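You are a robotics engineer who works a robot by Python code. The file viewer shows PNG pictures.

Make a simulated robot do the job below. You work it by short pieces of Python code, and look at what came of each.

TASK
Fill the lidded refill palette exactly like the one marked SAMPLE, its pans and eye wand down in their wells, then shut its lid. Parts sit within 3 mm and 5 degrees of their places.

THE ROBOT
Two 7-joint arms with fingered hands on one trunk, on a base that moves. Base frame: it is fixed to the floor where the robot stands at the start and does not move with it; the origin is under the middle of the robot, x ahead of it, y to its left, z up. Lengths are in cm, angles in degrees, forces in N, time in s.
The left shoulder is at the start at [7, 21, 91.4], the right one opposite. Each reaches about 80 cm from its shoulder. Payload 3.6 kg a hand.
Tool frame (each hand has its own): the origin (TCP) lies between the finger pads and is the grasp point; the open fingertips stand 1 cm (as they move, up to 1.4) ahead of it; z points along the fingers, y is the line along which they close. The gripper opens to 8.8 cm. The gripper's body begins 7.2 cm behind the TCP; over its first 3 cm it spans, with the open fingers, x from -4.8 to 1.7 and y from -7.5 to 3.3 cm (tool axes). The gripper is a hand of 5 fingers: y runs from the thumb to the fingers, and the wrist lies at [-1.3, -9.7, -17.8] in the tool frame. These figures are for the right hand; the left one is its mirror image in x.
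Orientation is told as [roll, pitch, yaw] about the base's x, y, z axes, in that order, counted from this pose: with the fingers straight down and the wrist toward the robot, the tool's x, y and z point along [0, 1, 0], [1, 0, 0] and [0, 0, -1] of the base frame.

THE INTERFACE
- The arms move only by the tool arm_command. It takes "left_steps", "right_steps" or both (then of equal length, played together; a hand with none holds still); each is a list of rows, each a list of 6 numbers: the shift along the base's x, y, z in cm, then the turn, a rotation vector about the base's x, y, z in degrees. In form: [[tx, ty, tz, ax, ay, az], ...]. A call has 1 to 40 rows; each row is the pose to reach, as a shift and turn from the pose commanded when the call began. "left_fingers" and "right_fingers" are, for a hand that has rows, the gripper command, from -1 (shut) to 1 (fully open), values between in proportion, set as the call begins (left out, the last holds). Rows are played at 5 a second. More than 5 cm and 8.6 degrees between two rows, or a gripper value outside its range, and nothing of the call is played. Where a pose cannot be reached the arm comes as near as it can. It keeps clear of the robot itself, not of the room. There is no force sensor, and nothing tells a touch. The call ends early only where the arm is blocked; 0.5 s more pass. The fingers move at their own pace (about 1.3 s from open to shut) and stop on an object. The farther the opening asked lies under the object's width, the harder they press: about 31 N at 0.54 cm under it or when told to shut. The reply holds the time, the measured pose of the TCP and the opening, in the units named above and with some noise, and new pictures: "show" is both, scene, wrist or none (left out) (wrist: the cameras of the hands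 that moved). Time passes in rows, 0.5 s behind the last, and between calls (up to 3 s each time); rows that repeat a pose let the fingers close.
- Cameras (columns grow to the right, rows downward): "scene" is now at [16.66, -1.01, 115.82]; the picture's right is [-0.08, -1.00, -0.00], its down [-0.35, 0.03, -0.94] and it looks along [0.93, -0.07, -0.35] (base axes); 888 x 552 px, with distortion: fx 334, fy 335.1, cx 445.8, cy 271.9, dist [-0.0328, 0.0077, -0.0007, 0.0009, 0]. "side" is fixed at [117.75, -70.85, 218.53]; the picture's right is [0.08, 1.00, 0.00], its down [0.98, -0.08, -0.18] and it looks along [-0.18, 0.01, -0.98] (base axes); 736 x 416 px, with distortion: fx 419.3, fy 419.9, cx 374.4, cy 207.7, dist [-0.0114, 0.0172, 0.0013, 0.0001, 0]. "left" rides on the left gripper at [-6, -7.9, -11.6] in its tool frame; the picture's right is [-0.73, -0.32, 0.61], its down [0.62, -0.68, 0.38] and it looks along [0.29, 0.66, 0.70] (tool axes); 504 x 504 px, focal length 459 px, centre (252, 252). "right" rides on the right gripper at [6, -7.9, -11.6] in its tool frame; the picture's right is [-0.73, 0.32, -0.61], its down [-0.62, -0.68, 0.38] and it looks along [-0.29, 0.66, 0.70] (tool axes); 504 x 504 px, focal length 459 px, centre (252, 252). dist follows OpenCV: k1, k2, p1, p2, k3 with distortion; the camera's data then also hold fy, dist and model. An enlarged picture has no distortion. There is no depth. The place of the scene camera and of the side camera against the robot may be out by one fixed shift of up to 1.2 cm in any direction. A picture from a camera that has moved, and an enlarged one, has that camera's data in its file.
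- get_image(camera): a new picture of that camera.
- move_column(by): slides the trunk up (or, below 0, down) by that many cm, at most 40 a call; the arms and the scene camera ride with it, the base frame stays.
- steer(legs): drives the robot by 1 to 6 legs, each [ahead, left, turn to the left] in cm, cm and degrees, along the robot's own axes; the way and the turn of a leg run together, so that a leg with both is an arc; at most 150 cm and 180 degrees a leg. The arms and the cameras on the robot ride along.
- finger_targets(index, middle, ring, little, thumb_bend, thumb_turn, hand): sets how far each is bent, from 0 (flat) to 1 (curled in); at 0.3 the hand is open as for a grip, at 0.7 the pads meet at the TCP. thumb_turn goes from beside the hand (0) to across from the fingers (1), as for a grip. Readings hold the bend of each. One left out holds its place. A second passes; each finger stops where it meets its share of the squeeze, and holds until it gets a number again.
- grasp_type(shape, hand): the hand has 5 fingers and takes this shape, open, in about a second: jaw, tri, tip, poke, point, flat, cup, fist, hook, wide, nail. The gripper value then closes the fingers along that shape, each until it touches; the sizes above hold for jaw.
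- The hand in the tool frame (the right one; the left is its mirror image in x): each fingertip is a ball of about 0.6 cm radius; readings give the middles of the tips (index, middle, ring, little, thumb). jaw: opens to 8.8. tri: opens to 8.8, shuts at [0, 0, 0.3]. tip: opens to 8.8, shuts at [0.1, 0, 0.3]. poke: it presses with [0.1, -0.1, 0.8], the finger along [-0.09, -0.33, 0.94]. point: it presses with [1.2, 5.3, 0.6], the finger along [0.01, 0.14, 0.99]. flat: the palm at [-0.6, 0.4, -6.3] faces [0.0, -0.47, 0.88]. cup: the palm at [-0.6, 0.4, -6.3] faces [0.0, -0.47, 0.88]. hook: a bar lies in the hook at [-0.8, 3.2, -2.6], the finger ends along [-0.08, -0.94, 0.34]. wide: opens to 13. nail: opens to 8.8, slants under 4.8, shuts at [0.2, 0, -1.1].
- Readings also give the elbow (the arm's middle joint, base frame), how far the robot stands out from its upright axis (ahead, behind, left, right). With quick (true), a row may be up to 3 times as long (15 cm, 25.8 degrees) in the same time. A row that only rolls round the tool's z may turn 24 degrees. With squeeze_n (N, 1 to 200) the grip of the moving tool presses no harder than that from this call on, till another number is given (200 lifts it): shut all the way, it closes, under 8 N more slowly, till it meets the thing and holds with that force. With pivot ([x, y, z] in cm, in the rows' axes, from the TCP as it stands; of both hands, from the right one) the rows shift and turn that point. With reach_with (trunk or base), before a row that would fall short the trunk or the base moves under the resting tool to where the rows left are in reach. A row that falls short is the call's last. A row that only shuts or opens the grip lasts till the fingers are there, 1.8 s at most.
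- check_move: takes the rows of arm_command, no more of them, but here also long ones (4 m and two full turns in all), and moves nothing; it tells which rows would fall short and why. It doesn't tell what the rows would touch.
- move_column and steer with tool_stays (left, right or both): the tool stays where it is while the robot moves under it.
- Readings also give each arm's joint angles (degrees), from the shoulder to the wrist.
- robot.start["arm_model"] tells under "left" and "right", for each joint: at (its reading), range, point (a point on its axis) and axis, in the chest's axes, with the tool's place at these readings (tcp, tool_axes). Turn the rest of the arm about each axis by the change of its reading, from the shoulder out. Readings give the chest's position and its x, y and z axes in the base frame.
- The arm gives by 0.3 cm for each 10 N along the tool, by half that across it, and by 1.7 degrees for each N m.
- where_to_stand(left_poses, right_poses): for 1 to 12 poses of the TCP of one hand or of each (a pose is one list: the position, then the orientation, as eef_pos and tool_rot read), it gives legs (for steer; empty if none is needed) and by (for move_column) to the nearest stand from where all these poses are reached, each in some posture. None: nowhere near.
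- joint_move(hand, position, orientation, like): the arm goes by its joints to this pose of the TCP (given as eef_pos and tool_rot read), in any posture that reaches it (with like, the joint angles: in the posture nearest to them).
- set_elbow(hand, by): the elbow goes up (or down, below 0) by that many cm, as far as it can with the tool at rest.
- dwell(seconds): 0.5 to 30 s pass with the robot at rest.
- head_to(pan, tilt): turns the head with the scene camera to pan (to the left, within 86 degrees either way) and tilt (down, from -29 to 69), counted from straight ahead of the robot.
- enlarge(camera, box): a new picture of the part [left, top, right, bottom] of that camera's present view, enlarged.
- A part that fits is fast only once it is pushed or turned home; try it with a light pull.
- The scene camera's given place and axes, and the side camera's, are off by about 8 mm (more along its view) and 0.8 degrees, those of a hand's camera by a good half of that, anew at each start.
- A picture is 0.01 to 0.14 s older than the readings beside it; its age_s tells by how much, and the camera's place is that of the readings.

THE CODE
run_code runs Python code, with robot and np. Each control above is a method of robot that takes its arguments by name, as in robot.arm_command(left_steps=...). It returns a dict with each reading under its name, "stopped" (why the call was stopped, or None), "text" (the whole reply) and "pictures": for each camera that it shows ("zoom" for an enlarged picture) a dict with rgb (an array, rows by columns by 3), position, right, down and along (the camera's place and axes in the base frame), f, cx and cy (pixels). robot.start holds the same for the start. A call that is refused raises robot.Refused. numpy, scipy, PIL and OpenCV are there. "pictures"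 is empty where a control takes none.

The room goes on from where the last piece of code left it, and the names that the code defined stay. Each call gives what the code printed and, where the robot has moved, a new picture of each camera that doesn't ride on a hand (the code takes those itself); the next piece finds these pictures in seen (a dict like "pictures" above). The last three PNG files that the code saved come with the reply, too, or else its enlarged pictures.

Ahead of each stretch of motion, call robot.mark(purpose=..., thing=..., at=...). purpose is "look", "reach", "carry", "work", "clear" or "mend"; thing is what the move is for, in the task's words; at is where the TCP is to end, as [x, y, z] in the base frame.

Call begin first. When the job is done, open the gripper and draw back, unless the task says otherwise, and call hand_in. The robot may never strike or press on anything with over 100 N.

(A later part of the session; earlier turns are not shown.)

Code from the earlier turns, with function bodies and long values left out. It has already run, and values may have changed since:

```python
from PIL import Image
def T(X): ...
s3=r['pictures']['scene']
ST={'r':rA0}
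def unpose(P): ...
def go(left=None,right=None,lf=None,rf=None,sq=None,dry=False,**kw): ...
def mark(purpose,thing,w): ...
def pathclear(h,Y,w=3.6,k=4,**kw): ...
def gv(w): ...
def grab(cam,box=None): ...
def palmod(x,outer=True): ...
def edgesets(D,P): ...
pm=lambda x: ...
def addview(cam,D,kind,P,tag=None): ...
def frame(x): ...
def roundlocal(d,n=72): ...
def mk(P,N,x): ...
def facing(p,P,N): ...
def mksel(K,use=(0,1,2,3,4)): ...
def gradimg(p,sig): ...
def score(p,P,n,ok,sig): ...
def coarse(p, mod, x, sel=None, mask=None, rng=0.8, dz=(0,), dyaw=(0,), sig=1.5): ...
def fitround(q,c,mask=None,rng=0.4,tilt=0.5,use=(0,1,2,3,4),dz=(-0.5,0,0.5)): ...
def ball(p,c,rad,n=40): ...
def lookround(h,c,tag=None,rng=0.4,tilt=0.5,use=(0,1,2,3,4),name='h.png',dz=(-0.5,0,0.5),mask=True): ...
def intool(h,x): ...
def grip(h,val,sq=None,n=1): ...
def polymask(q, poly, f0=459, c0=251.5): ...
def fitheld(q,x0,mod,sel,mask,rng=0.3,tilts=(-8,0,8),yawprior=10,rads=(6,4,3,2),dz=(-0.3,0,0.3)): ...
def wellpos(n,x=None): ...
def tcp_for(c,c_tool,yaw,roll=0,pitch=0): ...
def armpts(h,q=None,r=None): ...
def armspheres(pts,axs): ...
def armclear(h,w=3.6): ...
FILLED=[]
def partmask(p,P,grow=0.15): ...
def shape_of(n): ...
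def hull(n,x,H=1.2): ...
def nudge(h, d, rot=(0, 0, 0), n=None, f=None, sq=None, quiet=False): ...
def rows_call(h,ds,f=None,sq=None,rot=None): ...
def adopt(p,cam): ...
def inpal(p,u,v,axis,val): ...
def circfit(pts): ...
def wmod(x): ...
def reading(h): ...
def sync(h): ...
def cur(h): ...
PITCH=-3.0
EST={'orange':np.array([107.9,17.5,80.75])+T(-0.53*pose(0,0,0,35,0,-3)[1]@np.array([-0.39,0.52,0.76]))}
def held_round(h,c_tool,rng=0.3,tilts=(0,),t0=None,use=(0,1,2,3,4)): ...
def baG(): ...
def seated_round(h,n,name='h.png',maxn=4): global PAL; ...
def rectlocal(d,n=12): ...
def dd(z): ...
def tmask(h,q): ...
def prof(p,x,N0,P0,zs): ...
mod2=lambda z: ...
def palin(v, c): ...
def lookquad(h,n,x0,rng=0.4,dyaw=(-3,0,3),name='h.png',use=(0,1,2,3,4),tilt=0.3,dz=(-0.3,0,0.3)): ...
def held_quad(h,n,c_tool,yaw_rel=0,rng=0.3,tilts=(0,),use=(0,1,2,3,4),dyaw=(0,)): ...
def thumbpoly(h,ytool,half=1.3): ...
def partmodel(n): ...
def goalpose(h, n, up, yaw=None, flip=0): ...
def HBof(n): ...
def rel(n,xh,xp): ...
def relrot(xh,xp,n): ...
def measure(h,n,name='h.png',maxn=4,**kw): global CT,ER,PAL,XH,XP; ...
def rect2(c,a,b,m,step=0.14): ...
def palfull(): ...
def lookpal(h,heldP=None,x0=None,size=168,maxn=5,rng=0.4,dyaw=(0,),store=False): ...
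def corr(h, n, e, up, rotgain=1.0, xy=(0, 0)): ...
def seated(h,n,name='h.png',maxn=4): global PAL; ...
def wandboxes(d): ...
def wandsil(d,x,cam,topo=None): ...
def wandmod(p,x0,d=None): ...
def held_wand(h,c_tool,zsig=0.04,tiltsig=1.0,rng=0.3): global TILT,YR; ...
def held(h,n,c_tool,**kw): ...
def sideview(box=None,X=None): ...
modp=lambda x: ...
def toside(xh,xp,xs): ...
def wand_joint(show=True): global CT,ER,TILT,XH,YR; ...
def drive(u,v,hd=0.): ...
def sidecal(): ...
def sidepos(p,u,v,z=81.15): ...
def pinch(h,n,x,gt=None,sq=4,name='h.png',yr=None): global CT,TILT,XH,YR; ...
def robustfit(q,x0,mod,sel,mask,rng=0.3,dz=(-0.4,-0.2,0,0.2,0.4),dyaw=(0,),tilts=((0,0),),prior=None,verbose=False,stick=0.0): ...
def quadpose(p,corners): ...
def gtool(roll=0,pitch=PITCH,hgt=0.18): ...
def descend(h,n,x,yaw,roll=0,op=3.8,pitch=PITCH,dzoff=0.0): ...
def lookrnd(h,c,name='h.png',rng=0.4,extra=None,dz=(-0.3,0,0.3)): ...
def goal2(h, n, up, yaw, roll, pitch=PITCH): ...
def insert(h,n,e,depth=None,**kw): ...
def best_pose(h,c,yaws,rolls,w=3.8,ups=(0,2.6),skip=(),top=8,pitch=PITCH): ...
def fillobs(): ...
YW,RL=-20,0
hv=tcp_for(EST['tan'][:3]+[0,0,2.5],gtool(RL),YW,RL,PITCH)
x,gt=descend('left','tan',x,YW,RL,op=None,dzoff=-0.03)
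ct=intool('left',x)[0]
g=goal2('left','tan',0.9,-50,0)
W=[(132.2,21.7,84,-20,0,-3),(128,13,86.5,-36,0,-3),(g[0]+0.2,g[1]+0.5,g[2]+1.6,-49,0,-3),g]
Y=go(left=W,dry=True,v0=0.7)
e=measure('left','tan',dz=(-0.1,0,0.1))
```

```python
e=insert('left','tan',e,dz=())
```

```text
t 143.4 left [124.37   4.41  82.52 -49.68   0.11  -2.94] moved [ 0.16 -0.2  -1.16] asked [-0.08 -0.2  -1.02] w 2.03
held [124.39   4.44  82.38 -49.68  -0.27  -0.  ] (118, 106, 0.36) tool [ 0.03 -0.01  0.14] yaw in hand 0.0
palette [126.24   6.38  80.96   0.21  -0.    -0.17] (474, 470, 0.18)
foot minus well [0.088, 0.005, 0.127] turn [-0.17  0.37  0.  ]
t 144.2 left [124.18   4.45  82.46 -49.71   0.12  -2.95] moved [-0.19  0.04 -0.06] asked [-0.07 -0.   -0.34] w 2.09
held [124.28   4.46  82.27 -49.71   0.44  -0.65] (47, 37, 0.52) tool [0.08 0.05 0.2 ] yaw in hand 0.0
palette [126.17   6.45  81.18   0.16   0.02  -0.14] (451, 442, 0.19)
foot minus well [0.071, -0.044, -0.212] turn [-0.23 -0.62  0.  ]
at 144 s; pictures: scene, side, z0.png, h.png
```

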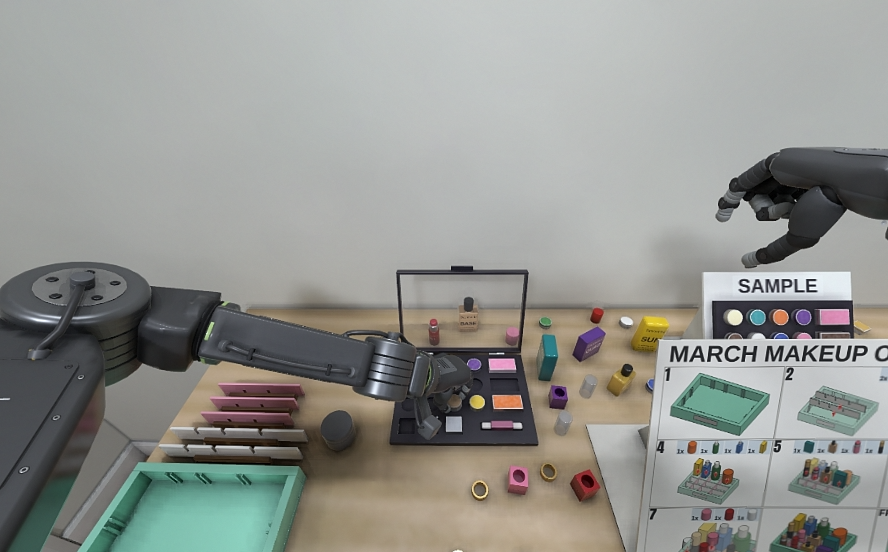

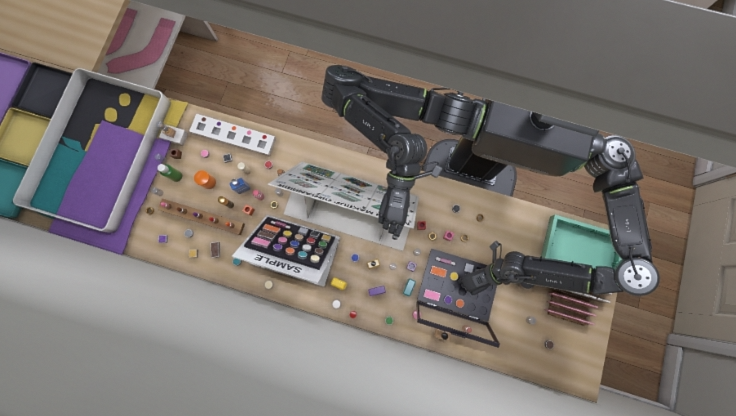

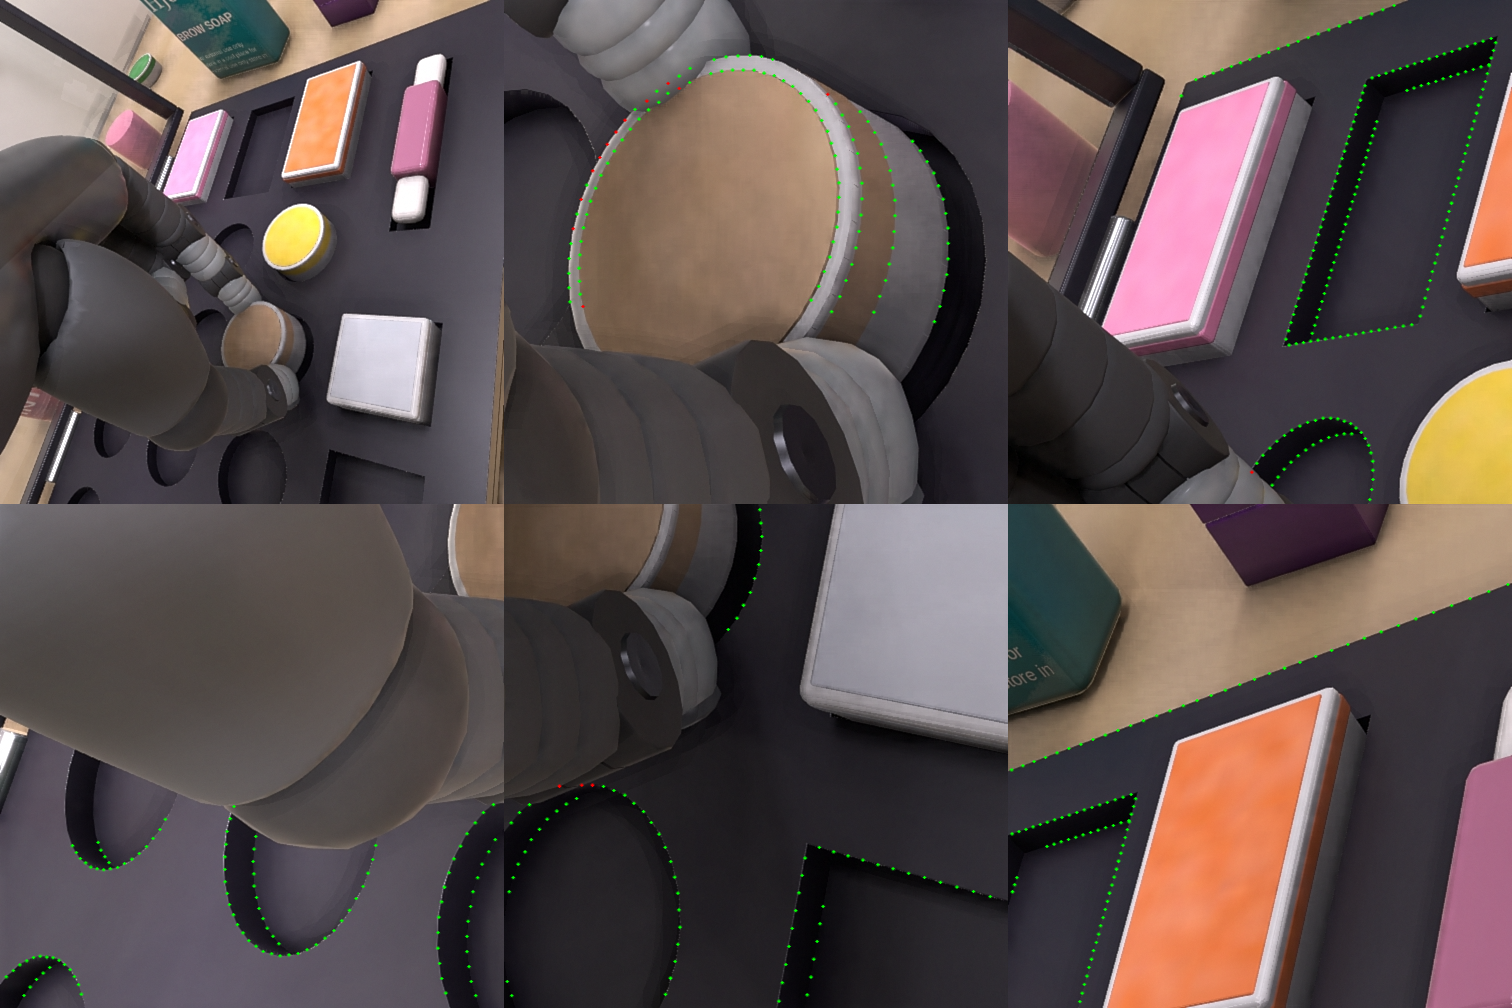

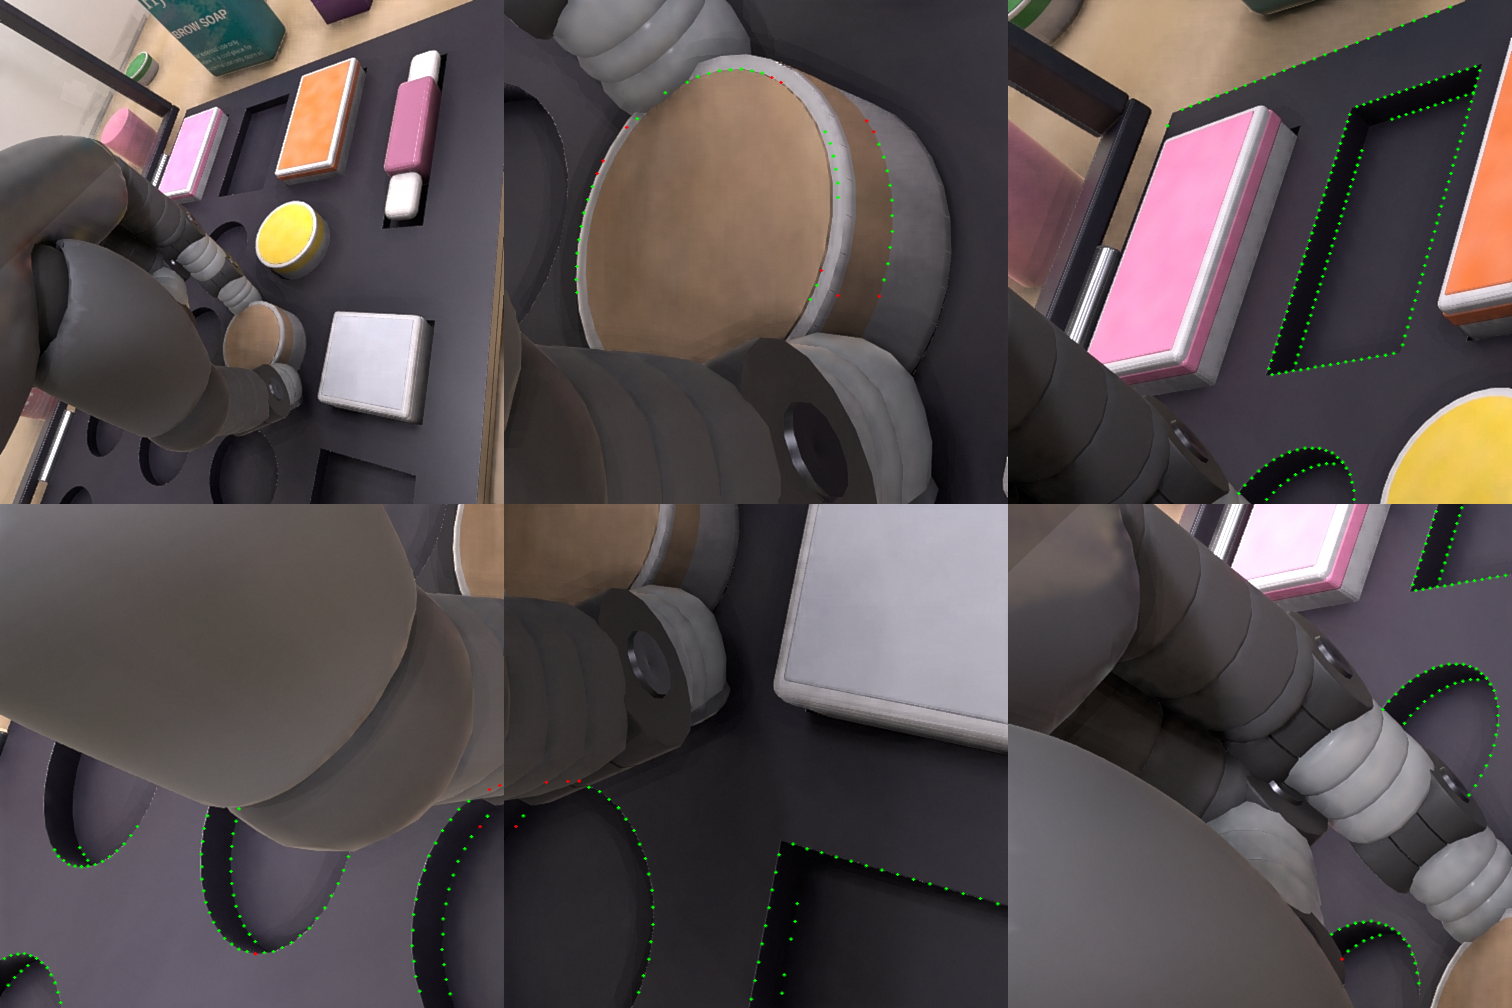

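```python
CT=np.array([0.03,-0.01,0.12]);TILT=np.zeros(2)
e=measure('left','tan',dz=(-0.1,0,0.1),tilts=((0,0),(0,3),(0,-3),(3,0),(-3,0)),use=(0,1,2,3))
```

```text
held [124.2    4.49  82.32 -49.71  -4.43  -0.95] (105, 96, 0.37) tool [ 0.04 -0.03  0.15] yaw in hand 0.0
palette [126.17   6.45  81.18   0.16   0.02  -0.14] (445, 437, 0.18)
foot minus well [-0.083, -0.085, -0.156] turn [-3.6   2.91  0.  ]
at 144 s; pictures: h.png
```

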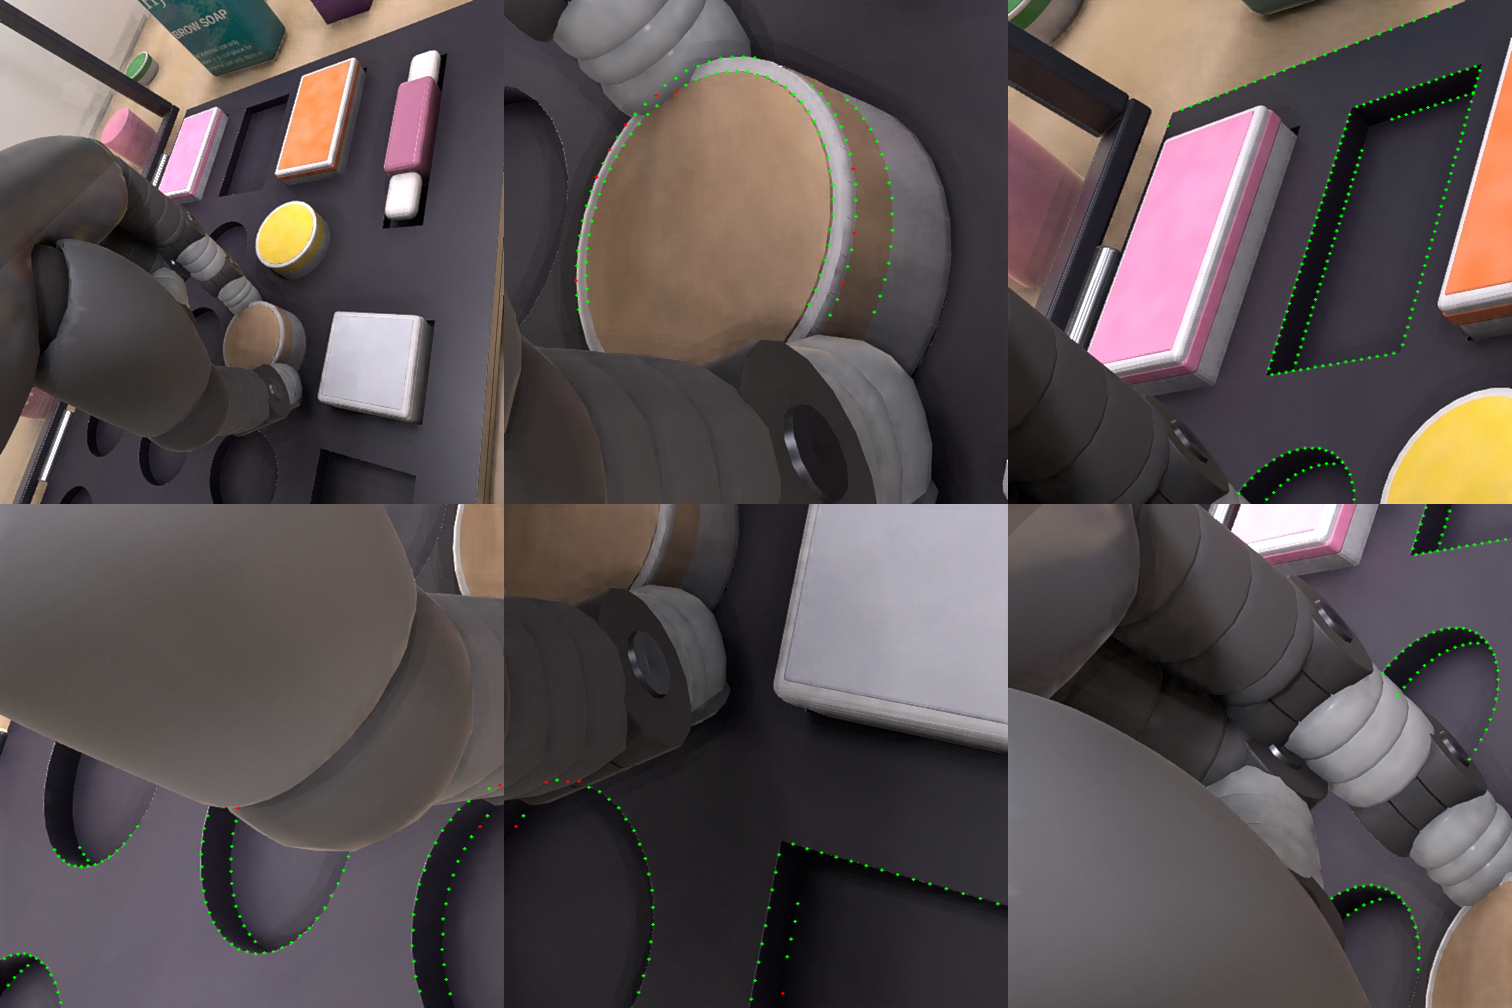

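```python
nudge('left',(0.1,0.09,-0.02),n=1)
e=measure('left','tan',dz=(-0.1,0,0.1),tilts=((0,0),(3,0),(-3,0)),use=(0,1,2,3))
```

```text
t 144.8 left [124.22   4.47  82.48 -49.71   0.1   -2.88] moved [0.04 0.02 0.02] asked [ 0.1   0.09 -0.02] w 1.95
held [124.22   4.53  82.31 -49.71  -5.45  -1.74] (104, 92, 0.43) tool [ 0.04 -0.06  0.17] yaw in hand 0.0
palette [126.17   6.44  81.2    0.16   0.04  -0.12] (450, 445, 0.19)
foot minus well [-0.081, -0.068, -0.178] turn [-4.87  3.16  0.  ]
at 145 s; pictures: scene, side, h.png
```

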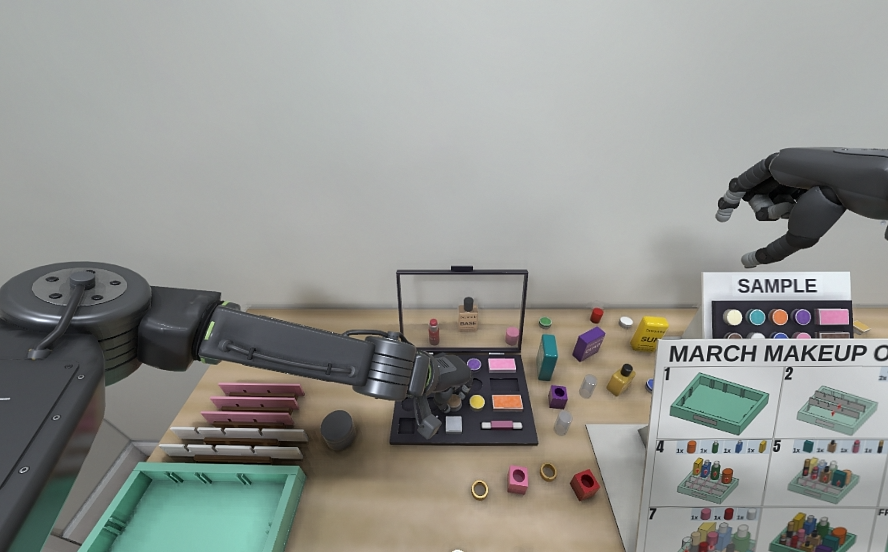

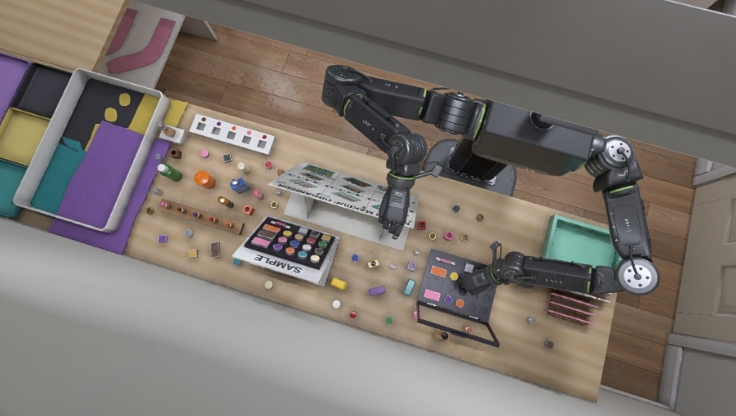

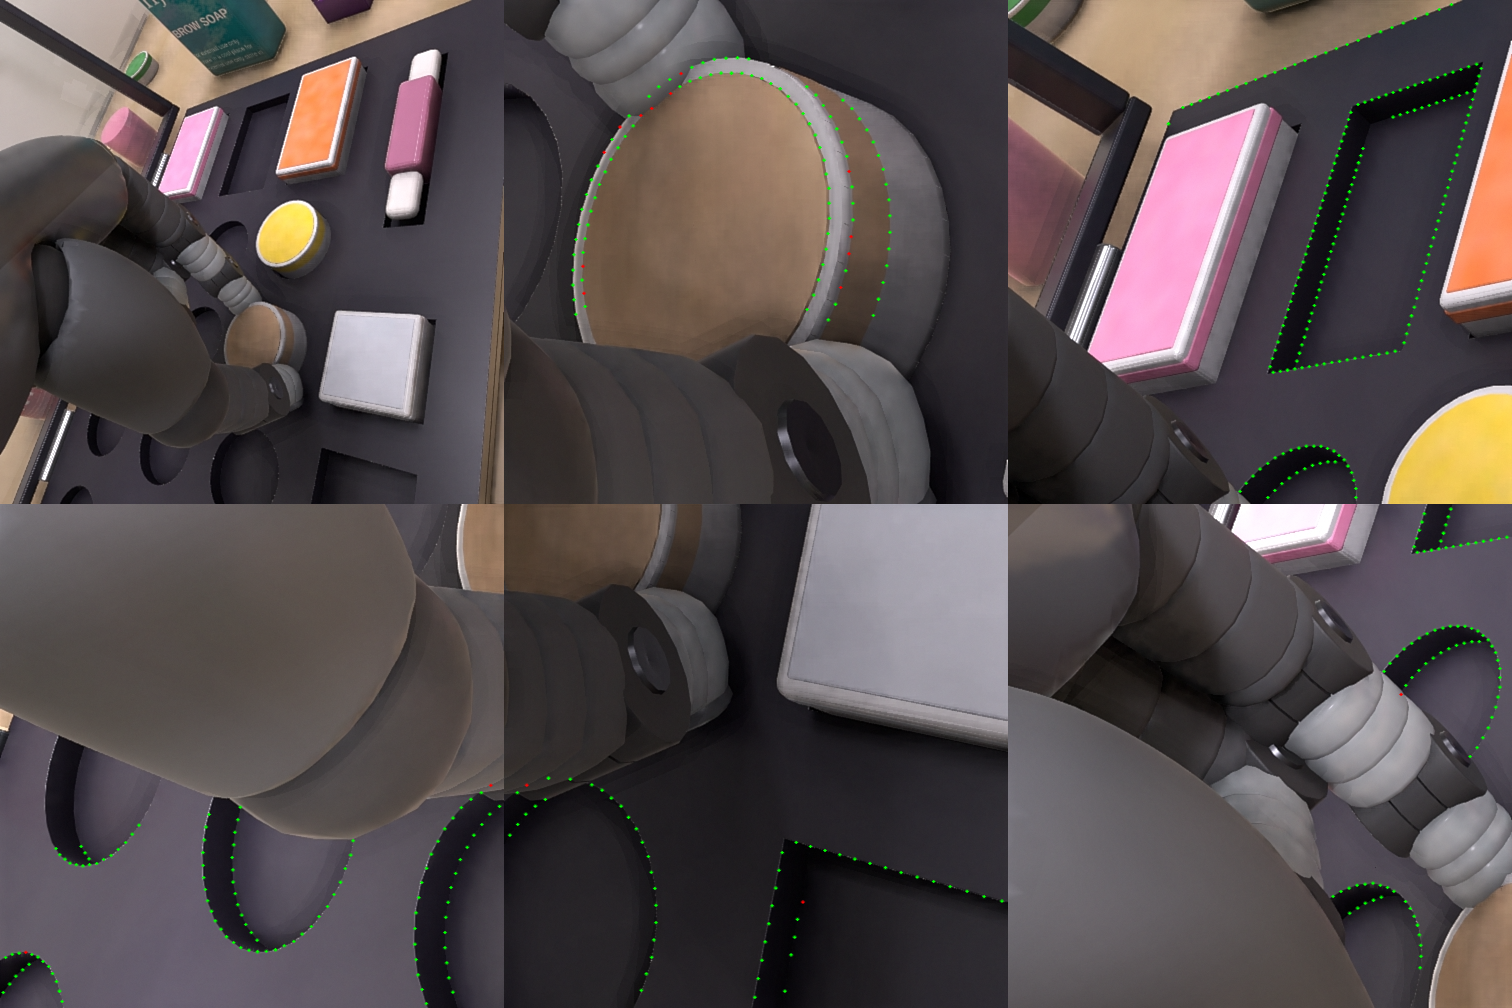

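```python
mark('mend','tan round pan',unpose(cur('left')))
rows_call('left',[(0.03,0.03,0.17),(0.09,0.08,0.15),(0.09,0.08,0.02)])
e=measure('left','tan',dz=(-0.1,0,0.1),tilts=((0,0),(3,0),(-3,0)),use=(0,1,2,3))
```

```text
t 145.7 left [124.13   4.44  82.4  -49.64   0.02  -2.92] moved [-0.09 -0.03 -0.08] asked [0.09 0.08 0.02] w 1.95
held [124.1    4.47  82.21 -49.64  -5.29  -1.85] (105, 96, 0.36) tool [-0.   -0.05  0.19] yaw in hand 0.0
palette [125.95   6.32  81.11   0.22  -0.05  -0.1 ] (457, 455, 0.19)
foot minus well [0.025, -0.007, -0.198] turn [-4.76  2.95  0.  ]
at 146 s; pictures: scene, side, h.png
```

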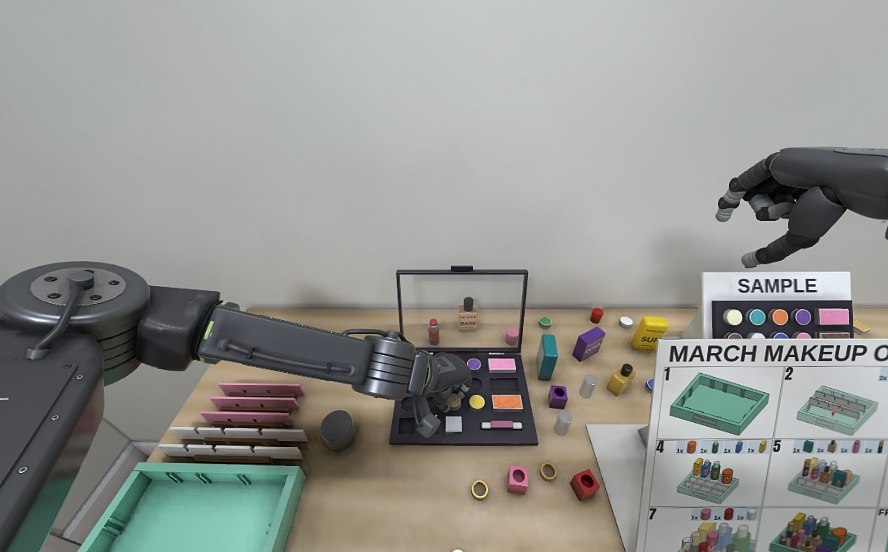

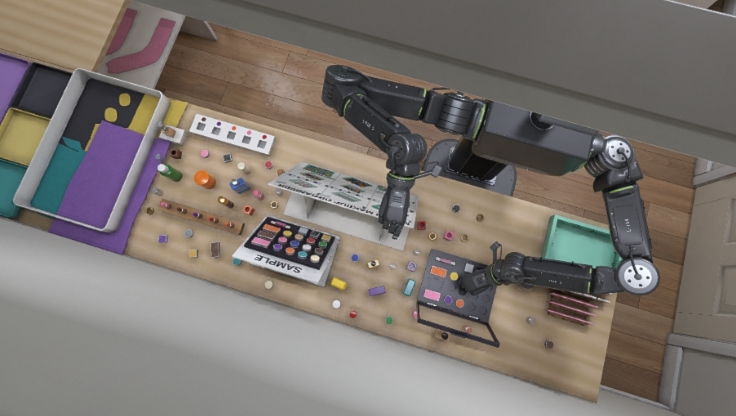

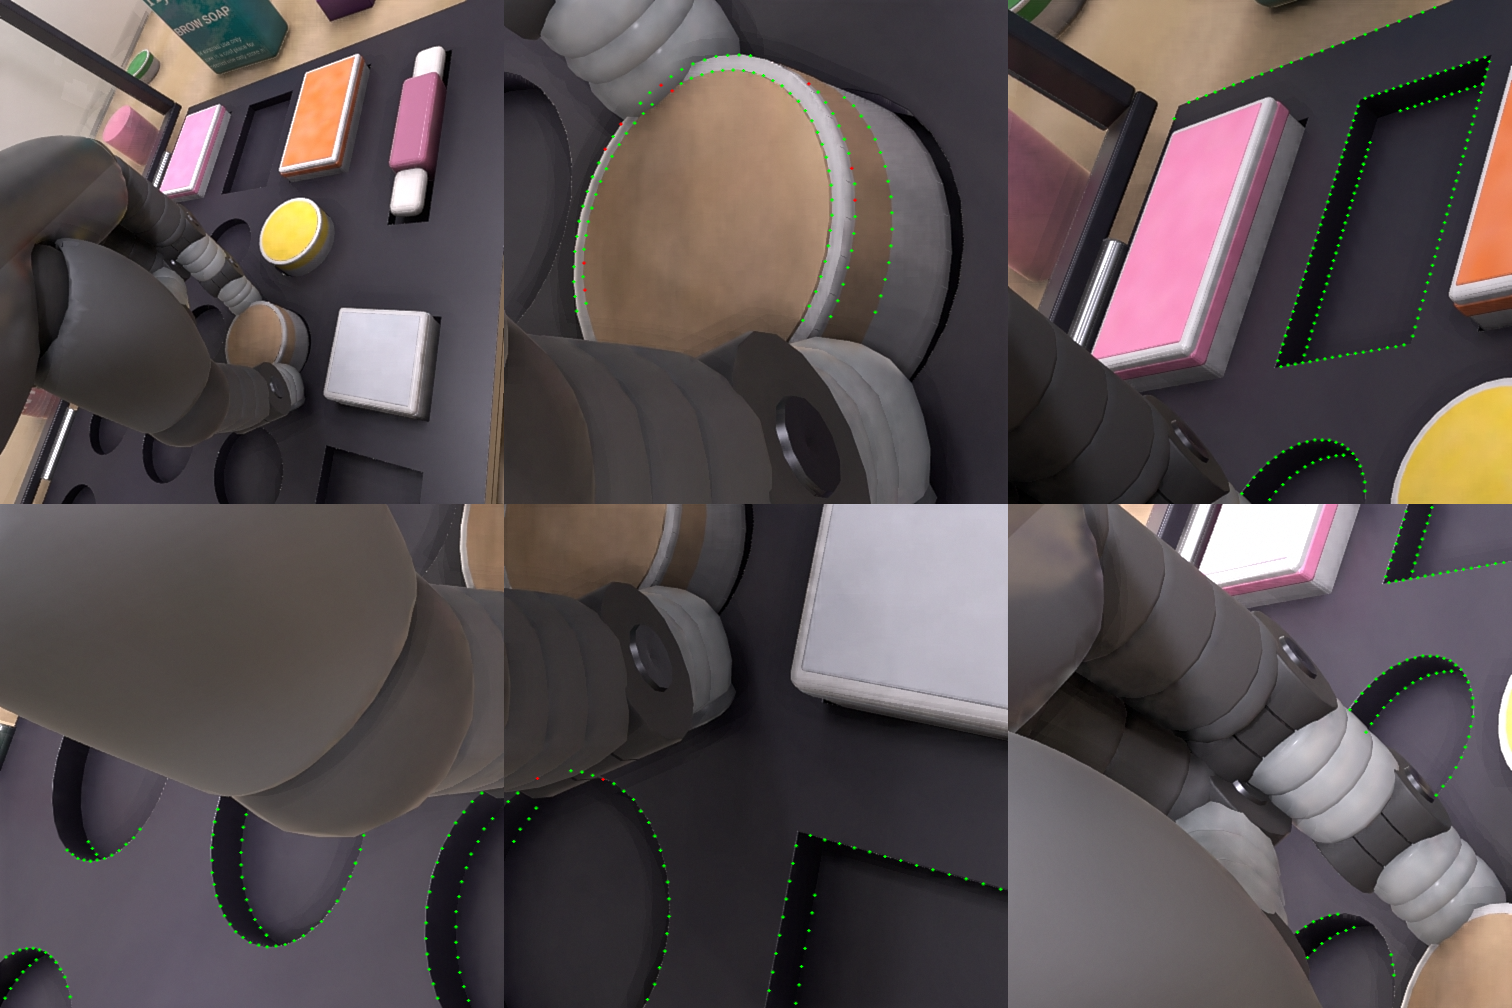

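```python
mark('clear','tan round pan',unpose(cur('left')))
grip('left',gv(3.2));seated('left','tan');FILLED.append('tan');fillobs()
p=grab('left',[330,20,500,250]);Image.fromarray(p['rgb']).save('z0.png')
```

```text
t 147.3 w 3.38 tips [0.0, 2.36, 0.42] [-0.08, -2.44, 0.19] [124.34   4.46  82.23 -49.68   0.13  -2.85]
palette [126.07   6.39  80.99   0.16   0.03  -0.12] (421, 412, 0.2)
tan top minus well [0.043, -0.019, 0.843] turn [-0.15 -0.27  0.  ] (115, 112, 0.24)
at 147 s; pictures: scene, side, h.png, z0.png
```

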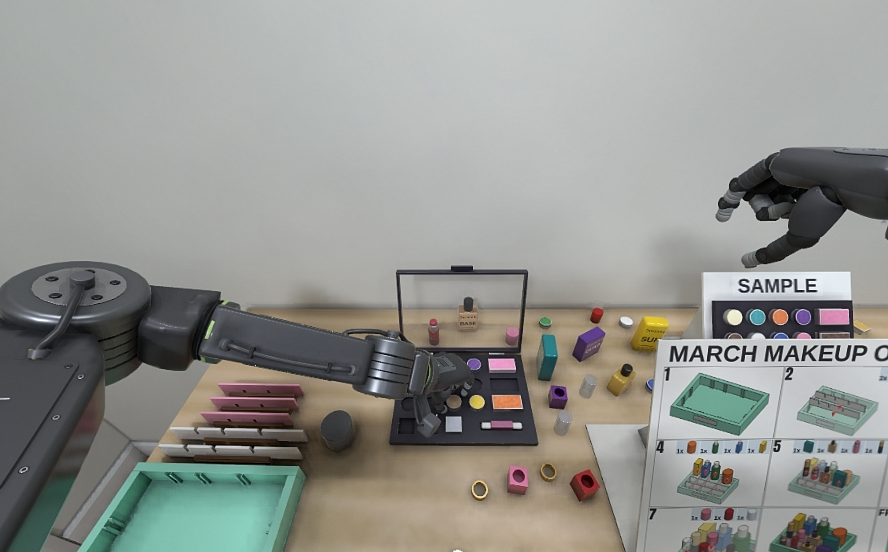

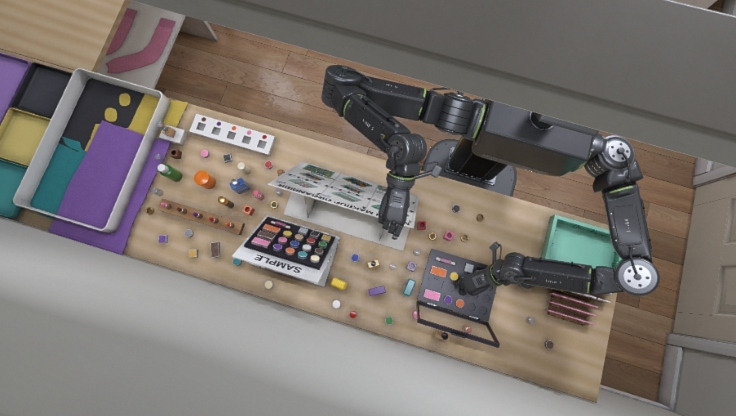

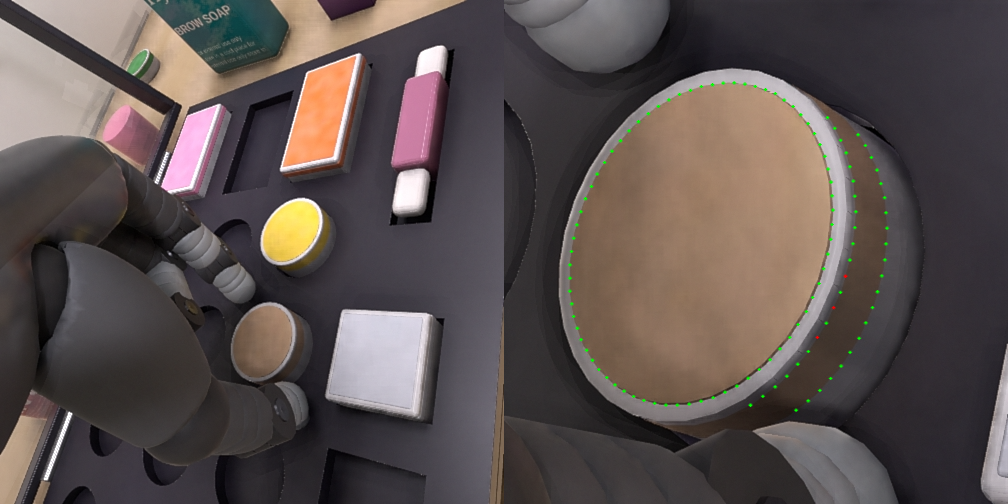

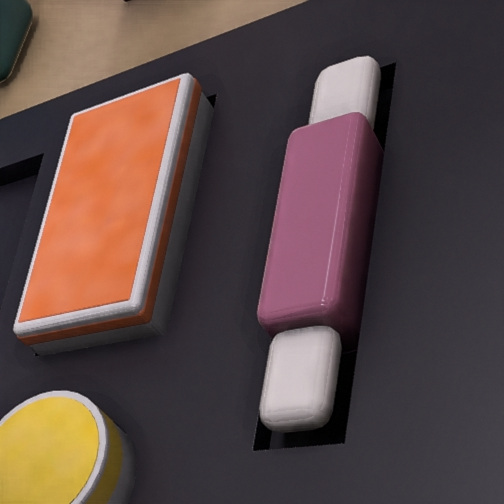

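```python
ps1=grab('side',[140,100,290,185]);ps2=grab('side',[135,170,300,263]);ps3=grab('side',[170,225,335,318])
for i,p in enumerate((ps1,ps2,ps3)): Image.fromarray(p['rgb']).save(f's{i}.png');print(p['rgb'].shape)
print({k:v for k,v in EST.items() if k not in FILLED})
print(robot.start['arm_model']['right'])
```

```text
(416, 736, 3)
(416, 736, 3)
(416, 736, 3)
{'blackround': array([102.34,  -4.55,  81.15]), 'brown': array([136.  ,  35.15,  81.15]), 'blue': array([127.97, -32.1 ,  81.15]), 'white': array([143.97, -33.41,  81.15]), 'green': array([143.9 , -15.6 ,  81.15]), 'cream': array([144.59, -56.36,  81.15]), 'teal': array([140.57, -69.03,  81.15]), 'brownrect': array([139.04, -77.22,  81.15]), 'goldsq': array([142.31, -83.74,  81.15]), 'purplesq': array([140.79, -95.31,  81.15]), 'greyround': array([136.55, -87.66,  81.15]), 'pink': array([109.09, -92.69,  81.15]), 'blacksq': array([108.17, -84.58,  81.15]), 'red': array([106.32, -70.23,  81.15])}
{'at': [166.86, 52.51, -133.0, 90.8, 113.08, -80.92, 27.53], 'range': [[-66.0, 170.0], [-23.0, 147.0], [-147.0, 147.0], [2.0, 144.0], [-164.0, 164.0], [-81.0, 81.0], [-172.0, 172.0]], 'point': [[6.78, -14.15, 0.04], [6.78, -20.94, 0.05], [8.04, -28.24, 5.51], [13.3, -43.97, 19.46], [21.12, -42.01, 24.96], [36.83, -32.97, 32.95], [40.15, -32.97, 28.57]], 'axis': [[0.0, -1.0, 0.0009], [0.9743, -0.0002, -0.2251], [0.137, -0.7929, 0.5937], [-0.5908, 0.4157, 0.6915], [0.7931, 0.4565, 0.4032], [0.3679, -0.8866, 0.2803], [0.6046, -0.0009, -0.7965]], 'slides': [False, False, False, False, False, False, False], 'tcp': [46.58, -31.73, 15.2], 'tool_axes': [[0.0003, 1.0, -0.0009], [1.0, -0.0003, 0.0035], [0.0035, -0.0009, -1.0]]}
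at 147 s; pictures: s0.png, s1.png, s2.png
```

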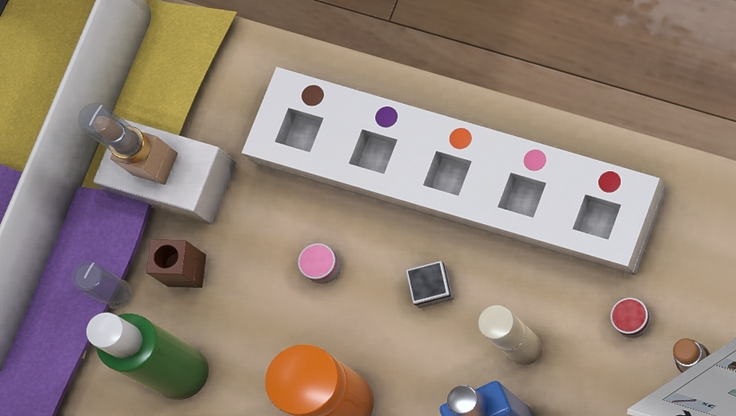

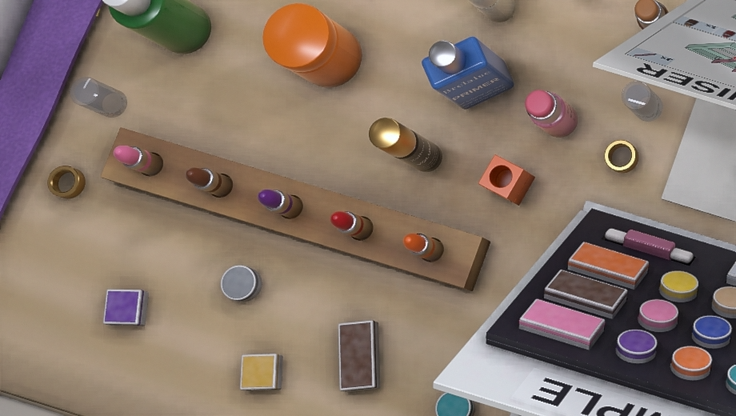

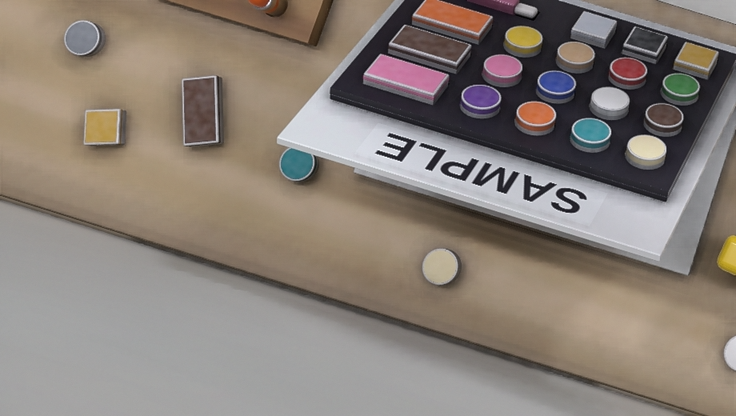

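```python
import os
print(sorted(os.listdir('.')))
p=robot.start['pictures']['scene'];Image.fromarray(p['rgb']).resize((1776,1104),Image.LANCZOS).save('s0.png')
print(ST['r']['text'])
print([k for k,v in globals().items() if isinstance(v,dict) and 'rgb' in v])
```

```text
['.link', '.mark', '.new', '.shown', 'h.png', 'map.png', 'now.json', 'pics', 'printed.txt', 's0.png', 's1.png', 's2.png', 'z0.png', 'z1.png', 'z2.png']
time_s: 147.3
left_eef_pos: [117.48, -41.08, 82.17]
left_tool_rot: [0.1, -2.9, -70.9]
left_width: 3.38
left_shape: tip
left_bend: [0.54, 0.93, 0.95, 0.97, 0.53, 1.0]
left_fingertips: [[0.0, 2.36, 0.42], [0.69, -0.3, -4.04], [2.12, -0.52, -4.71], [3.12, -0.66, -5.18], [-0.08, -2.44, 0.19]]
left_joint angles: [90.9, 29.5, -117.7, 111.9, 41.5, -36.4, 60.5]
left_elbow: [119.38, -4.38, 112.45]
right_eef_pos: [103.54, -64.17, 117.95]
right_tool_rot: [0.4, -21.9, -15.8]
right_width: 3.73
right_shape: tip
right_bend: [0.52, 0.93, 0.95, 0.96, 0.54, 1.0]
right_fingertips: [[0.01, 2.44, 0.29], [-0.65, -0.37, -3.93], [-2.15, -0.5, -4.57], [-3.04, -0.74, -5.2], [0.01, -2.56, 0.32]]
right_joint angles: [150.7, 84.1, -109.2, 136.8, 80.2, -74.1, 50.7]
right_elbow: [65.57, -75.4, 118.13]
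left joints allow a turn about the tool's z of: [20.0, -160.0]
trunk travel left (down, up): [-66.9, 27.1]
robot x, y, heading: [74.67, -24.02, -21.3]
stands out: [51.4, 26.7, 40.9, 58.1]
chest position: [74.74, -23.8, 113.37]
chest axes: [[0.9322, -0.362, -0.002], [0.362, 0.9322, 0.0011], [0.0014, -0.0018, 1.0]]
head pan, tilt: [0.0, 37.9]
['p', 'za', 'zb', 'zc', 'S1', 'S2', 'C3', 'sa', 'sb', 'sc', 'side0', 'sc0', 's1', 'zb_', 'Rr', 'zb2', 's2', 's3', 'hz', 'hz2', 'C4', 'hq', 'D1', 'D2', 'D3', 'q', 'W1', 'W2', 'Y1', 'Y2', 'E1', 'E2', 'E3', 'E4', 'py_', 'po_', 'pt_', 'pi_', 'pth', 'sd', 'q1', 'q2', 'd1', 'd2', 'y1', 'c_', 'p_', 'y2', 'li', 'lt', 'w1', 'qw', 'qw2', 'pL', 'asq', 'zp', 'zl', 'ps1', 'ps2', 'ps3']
at 147 s; pictures: s0.png
```

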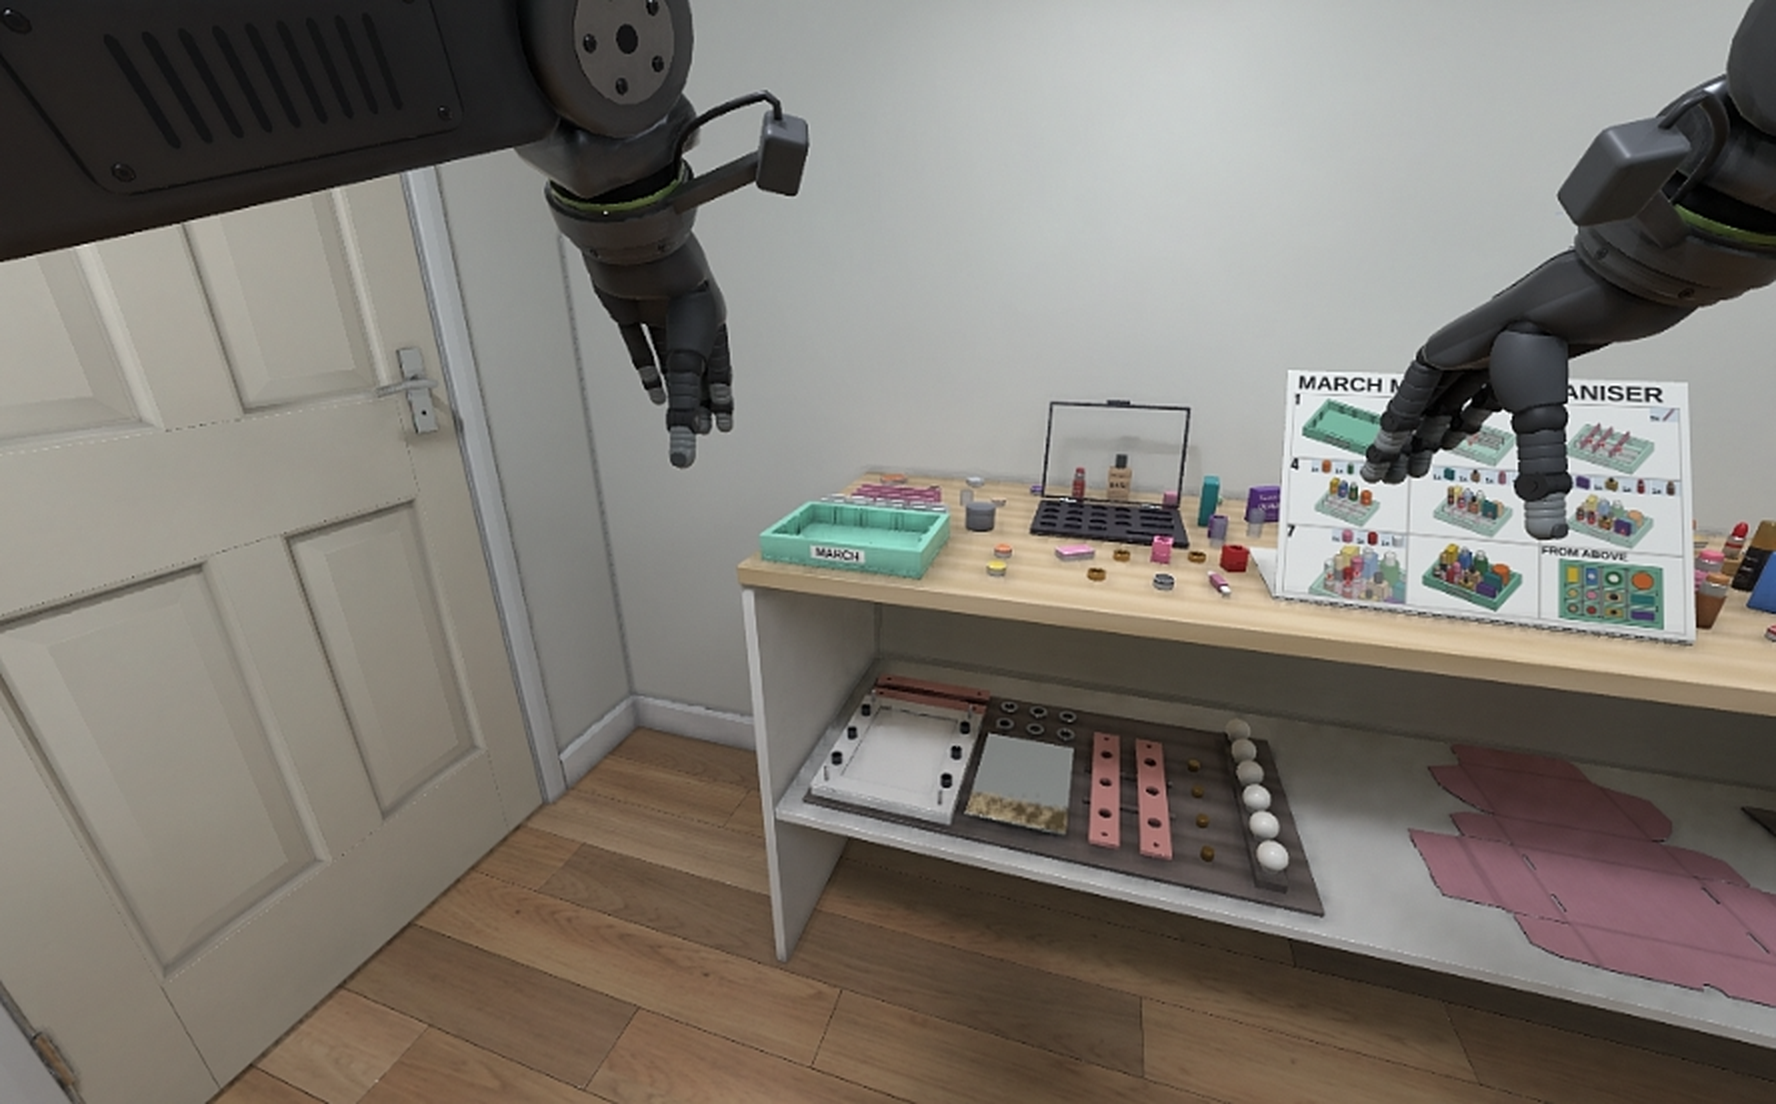

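```python
L=sorted(os.listdir('pics'));print(len(L),L[:30])
for k,v in list(globals().items()):
    if isinstance(v,dict) and 'rgb' in v and v['rgb'].shape[1]==888: print(k,np.round(T(v['position']),1),np.round(T(v['along']),2),round(v['f']))
```

```text
1686 ['000_left.json', '000_left.png', '000_right.json', '000_right.png', '000_scene.json', '000_scene.png', '000_side.json', '000_side.png', '001_scene.json', '001_scene.png', '001_side.json', '001_side.png', '002_zoom.json', '002_zoom.png', '003_zoom.json', '003_zoom.png', '004_zoom.json', '004_zoom.png', '005_zoom.json', '005_zoom.png', '006_zoom.json', '006_zoom.png', '007_zoom.json', '007_zoom.png', '008_zoom.json', '008_zoom.png', '009_zoom.json', '009_zoom.png', '010_zoom.json', '010_zoom.png']
p [ 15.9   5.1 115.8] [ 0.9   0.27 -0.35] 334
C3 [ 15.9   5.1 115.8] [ 0.9   0.27 -0.35] 1517
sc0 [ 15.9   5.1 115.8] [ 0.9   0.27 -0.35] 334
s1 [ 12.2   4.6 108.9] [ 0.46  0.18 -0.87] 334
zb_ [ 12.2   4.6 108.9] [ 0.46  0.18 -0.87] 1330
zb2 [ 12.3   4.7 130.8] [ 0.46  0.18 -0.87] 1330
s2 [ 12.3   4.7 130.8] [ 0.46  0.18 -0.87] 334
s3 [ 14.7   5.6 134.4] [ 0.73  0.29 -0.62] 334
hz [ 14.7   5.6 134.4] [ 0.73  0.29 -0.62] 1307
hz2 [ 14.7   5.6 134.4] [ 0.73  0.29 -0.62] 1945
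C4 [ 14.7   5.6 134.4] [ 0.73  0.29 -0.62] 1166
hq [ 14.4   6.  134.2] [ 0.73  0.29 -0.62] 1307
D1 [ 85.1   3.7 134.4] [ 0.79 -0.01 -0.62] 1981
D2 [ 85.1   3.7 134.4] [ 0.79 -0.01 -0.62] 1138
W1 [ 85.1   3.7 134.4] [ 0.79 -0.01 -0.62] 2925
Y1 [ 85.1   3.7 134.4] [ 0.79 -0.01 -0.62] 4109
Y2 [ 85.1   3.7 134.4] [ 0.79 -0.01 -0.62] 4254
E3 [ 85.1   3.7 134.4] [ 0.79 -0.01 -0.62] 869
d1 [ 85.1   3.7 134.4] [ 0.79 -0.01 -0.62] 1981
d2 [ 85.1   3.7 134.4] [ 0.79 -0.01 -0.62] 1138
y1 [ 85.1   3.7 134.4] [ 0.79 -0.01 -0.62] 4109
p_ [ 85.1   3.7 134.4] [ 0.79 -0.01 -0.62] 2925
y2 [ 85.1   3.7 134.4] [ 0.79 -0.01 -0.62] 4254
w1 [ 85.1   3.7 134.4] [ 0.79 -0.01 -0.62] 2925
zl [ 93.2   4.7 133.9] [ 0.79  0.02 -0.62] 1746
at 147 s; pictures: none, as the robot has not moved
```

```python
import json
out=[]
for fn in L:
    if fn.endswith('_scene.json'):
        j=json.load(open('pics/'+fn));out.append((fn,np.round(T(j['position']),0).tolist(),np.round(T(j['along']),2).tolist()))
last=None
for o in out:
    if o[1:]!=last: print(o)
    last=o[1:]
Image.fromarray(s3['rgb']).resize((1776,1104),Image.LANCZOS).save('s0.png')
```

```text
('000_scene.json', [16.0, 5.0, 116.0], [0.9, 0.27, -0.35])
('049_scene.json', [12.0, 5.0, 109.0], [0.46, 0.18, -0.87])
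('056_scene.json', [12.0, 5.0, 131.0], [0.46, 0.18, -0.87])
('060_scene.json', [15.0, 6.0, 134.0], [0.73, 0.29, -0.62])
('067_scene.json', [85.0, 4.0, 134.0], [0.79, -0.01, -0.62])
('102_scene.json', [85.0, 4.0, 135.0], [0.79, -0.01, -0.62])
('121_scene.json', [85.0, 4.0, 134.0], [0.79, -0.01, -0.62])
('181_scene.json', [85.0, 4.0, 135.0], [0.79, -0.01, -0.62])
('192_scene.json', [85.0, 4.0, 134.0], [0.79, -0.01, -0.62])
('239_scene.json', [85.0, 4.0, 135.0], [0.79, -0.01, -0.62])
('278_scene.json', [85.0, 4.0, 134.0], [0.79, -0.01, -0.62])
('313_scene.json', [85.0, 4.0, 135.0], [0.79, -0.01, -0.62])
('337_scene.json', [85.0, 4.0, 134.0], [0.79, -0.01, -0.62])
('344_scene.json', [85.0, 4.0, 135.0], [0.79, -0.01, -0.62])
('359_scene.json', [85.0, 4.0, 134.0], [0.79, -0.01, -0.62])
('518_scene.json', [94.0, 5.0, 134.0], [0.79, 0.0, -0.62])
('554_scene.json', [94.0, 5.0, 135.0], [0.79, 0.0, -0.62])
('636_scene.json', [94.0, 5.0, 134.0], [0.79, 0.0, -0.62])
at 147 s; pictures: s0.png
```

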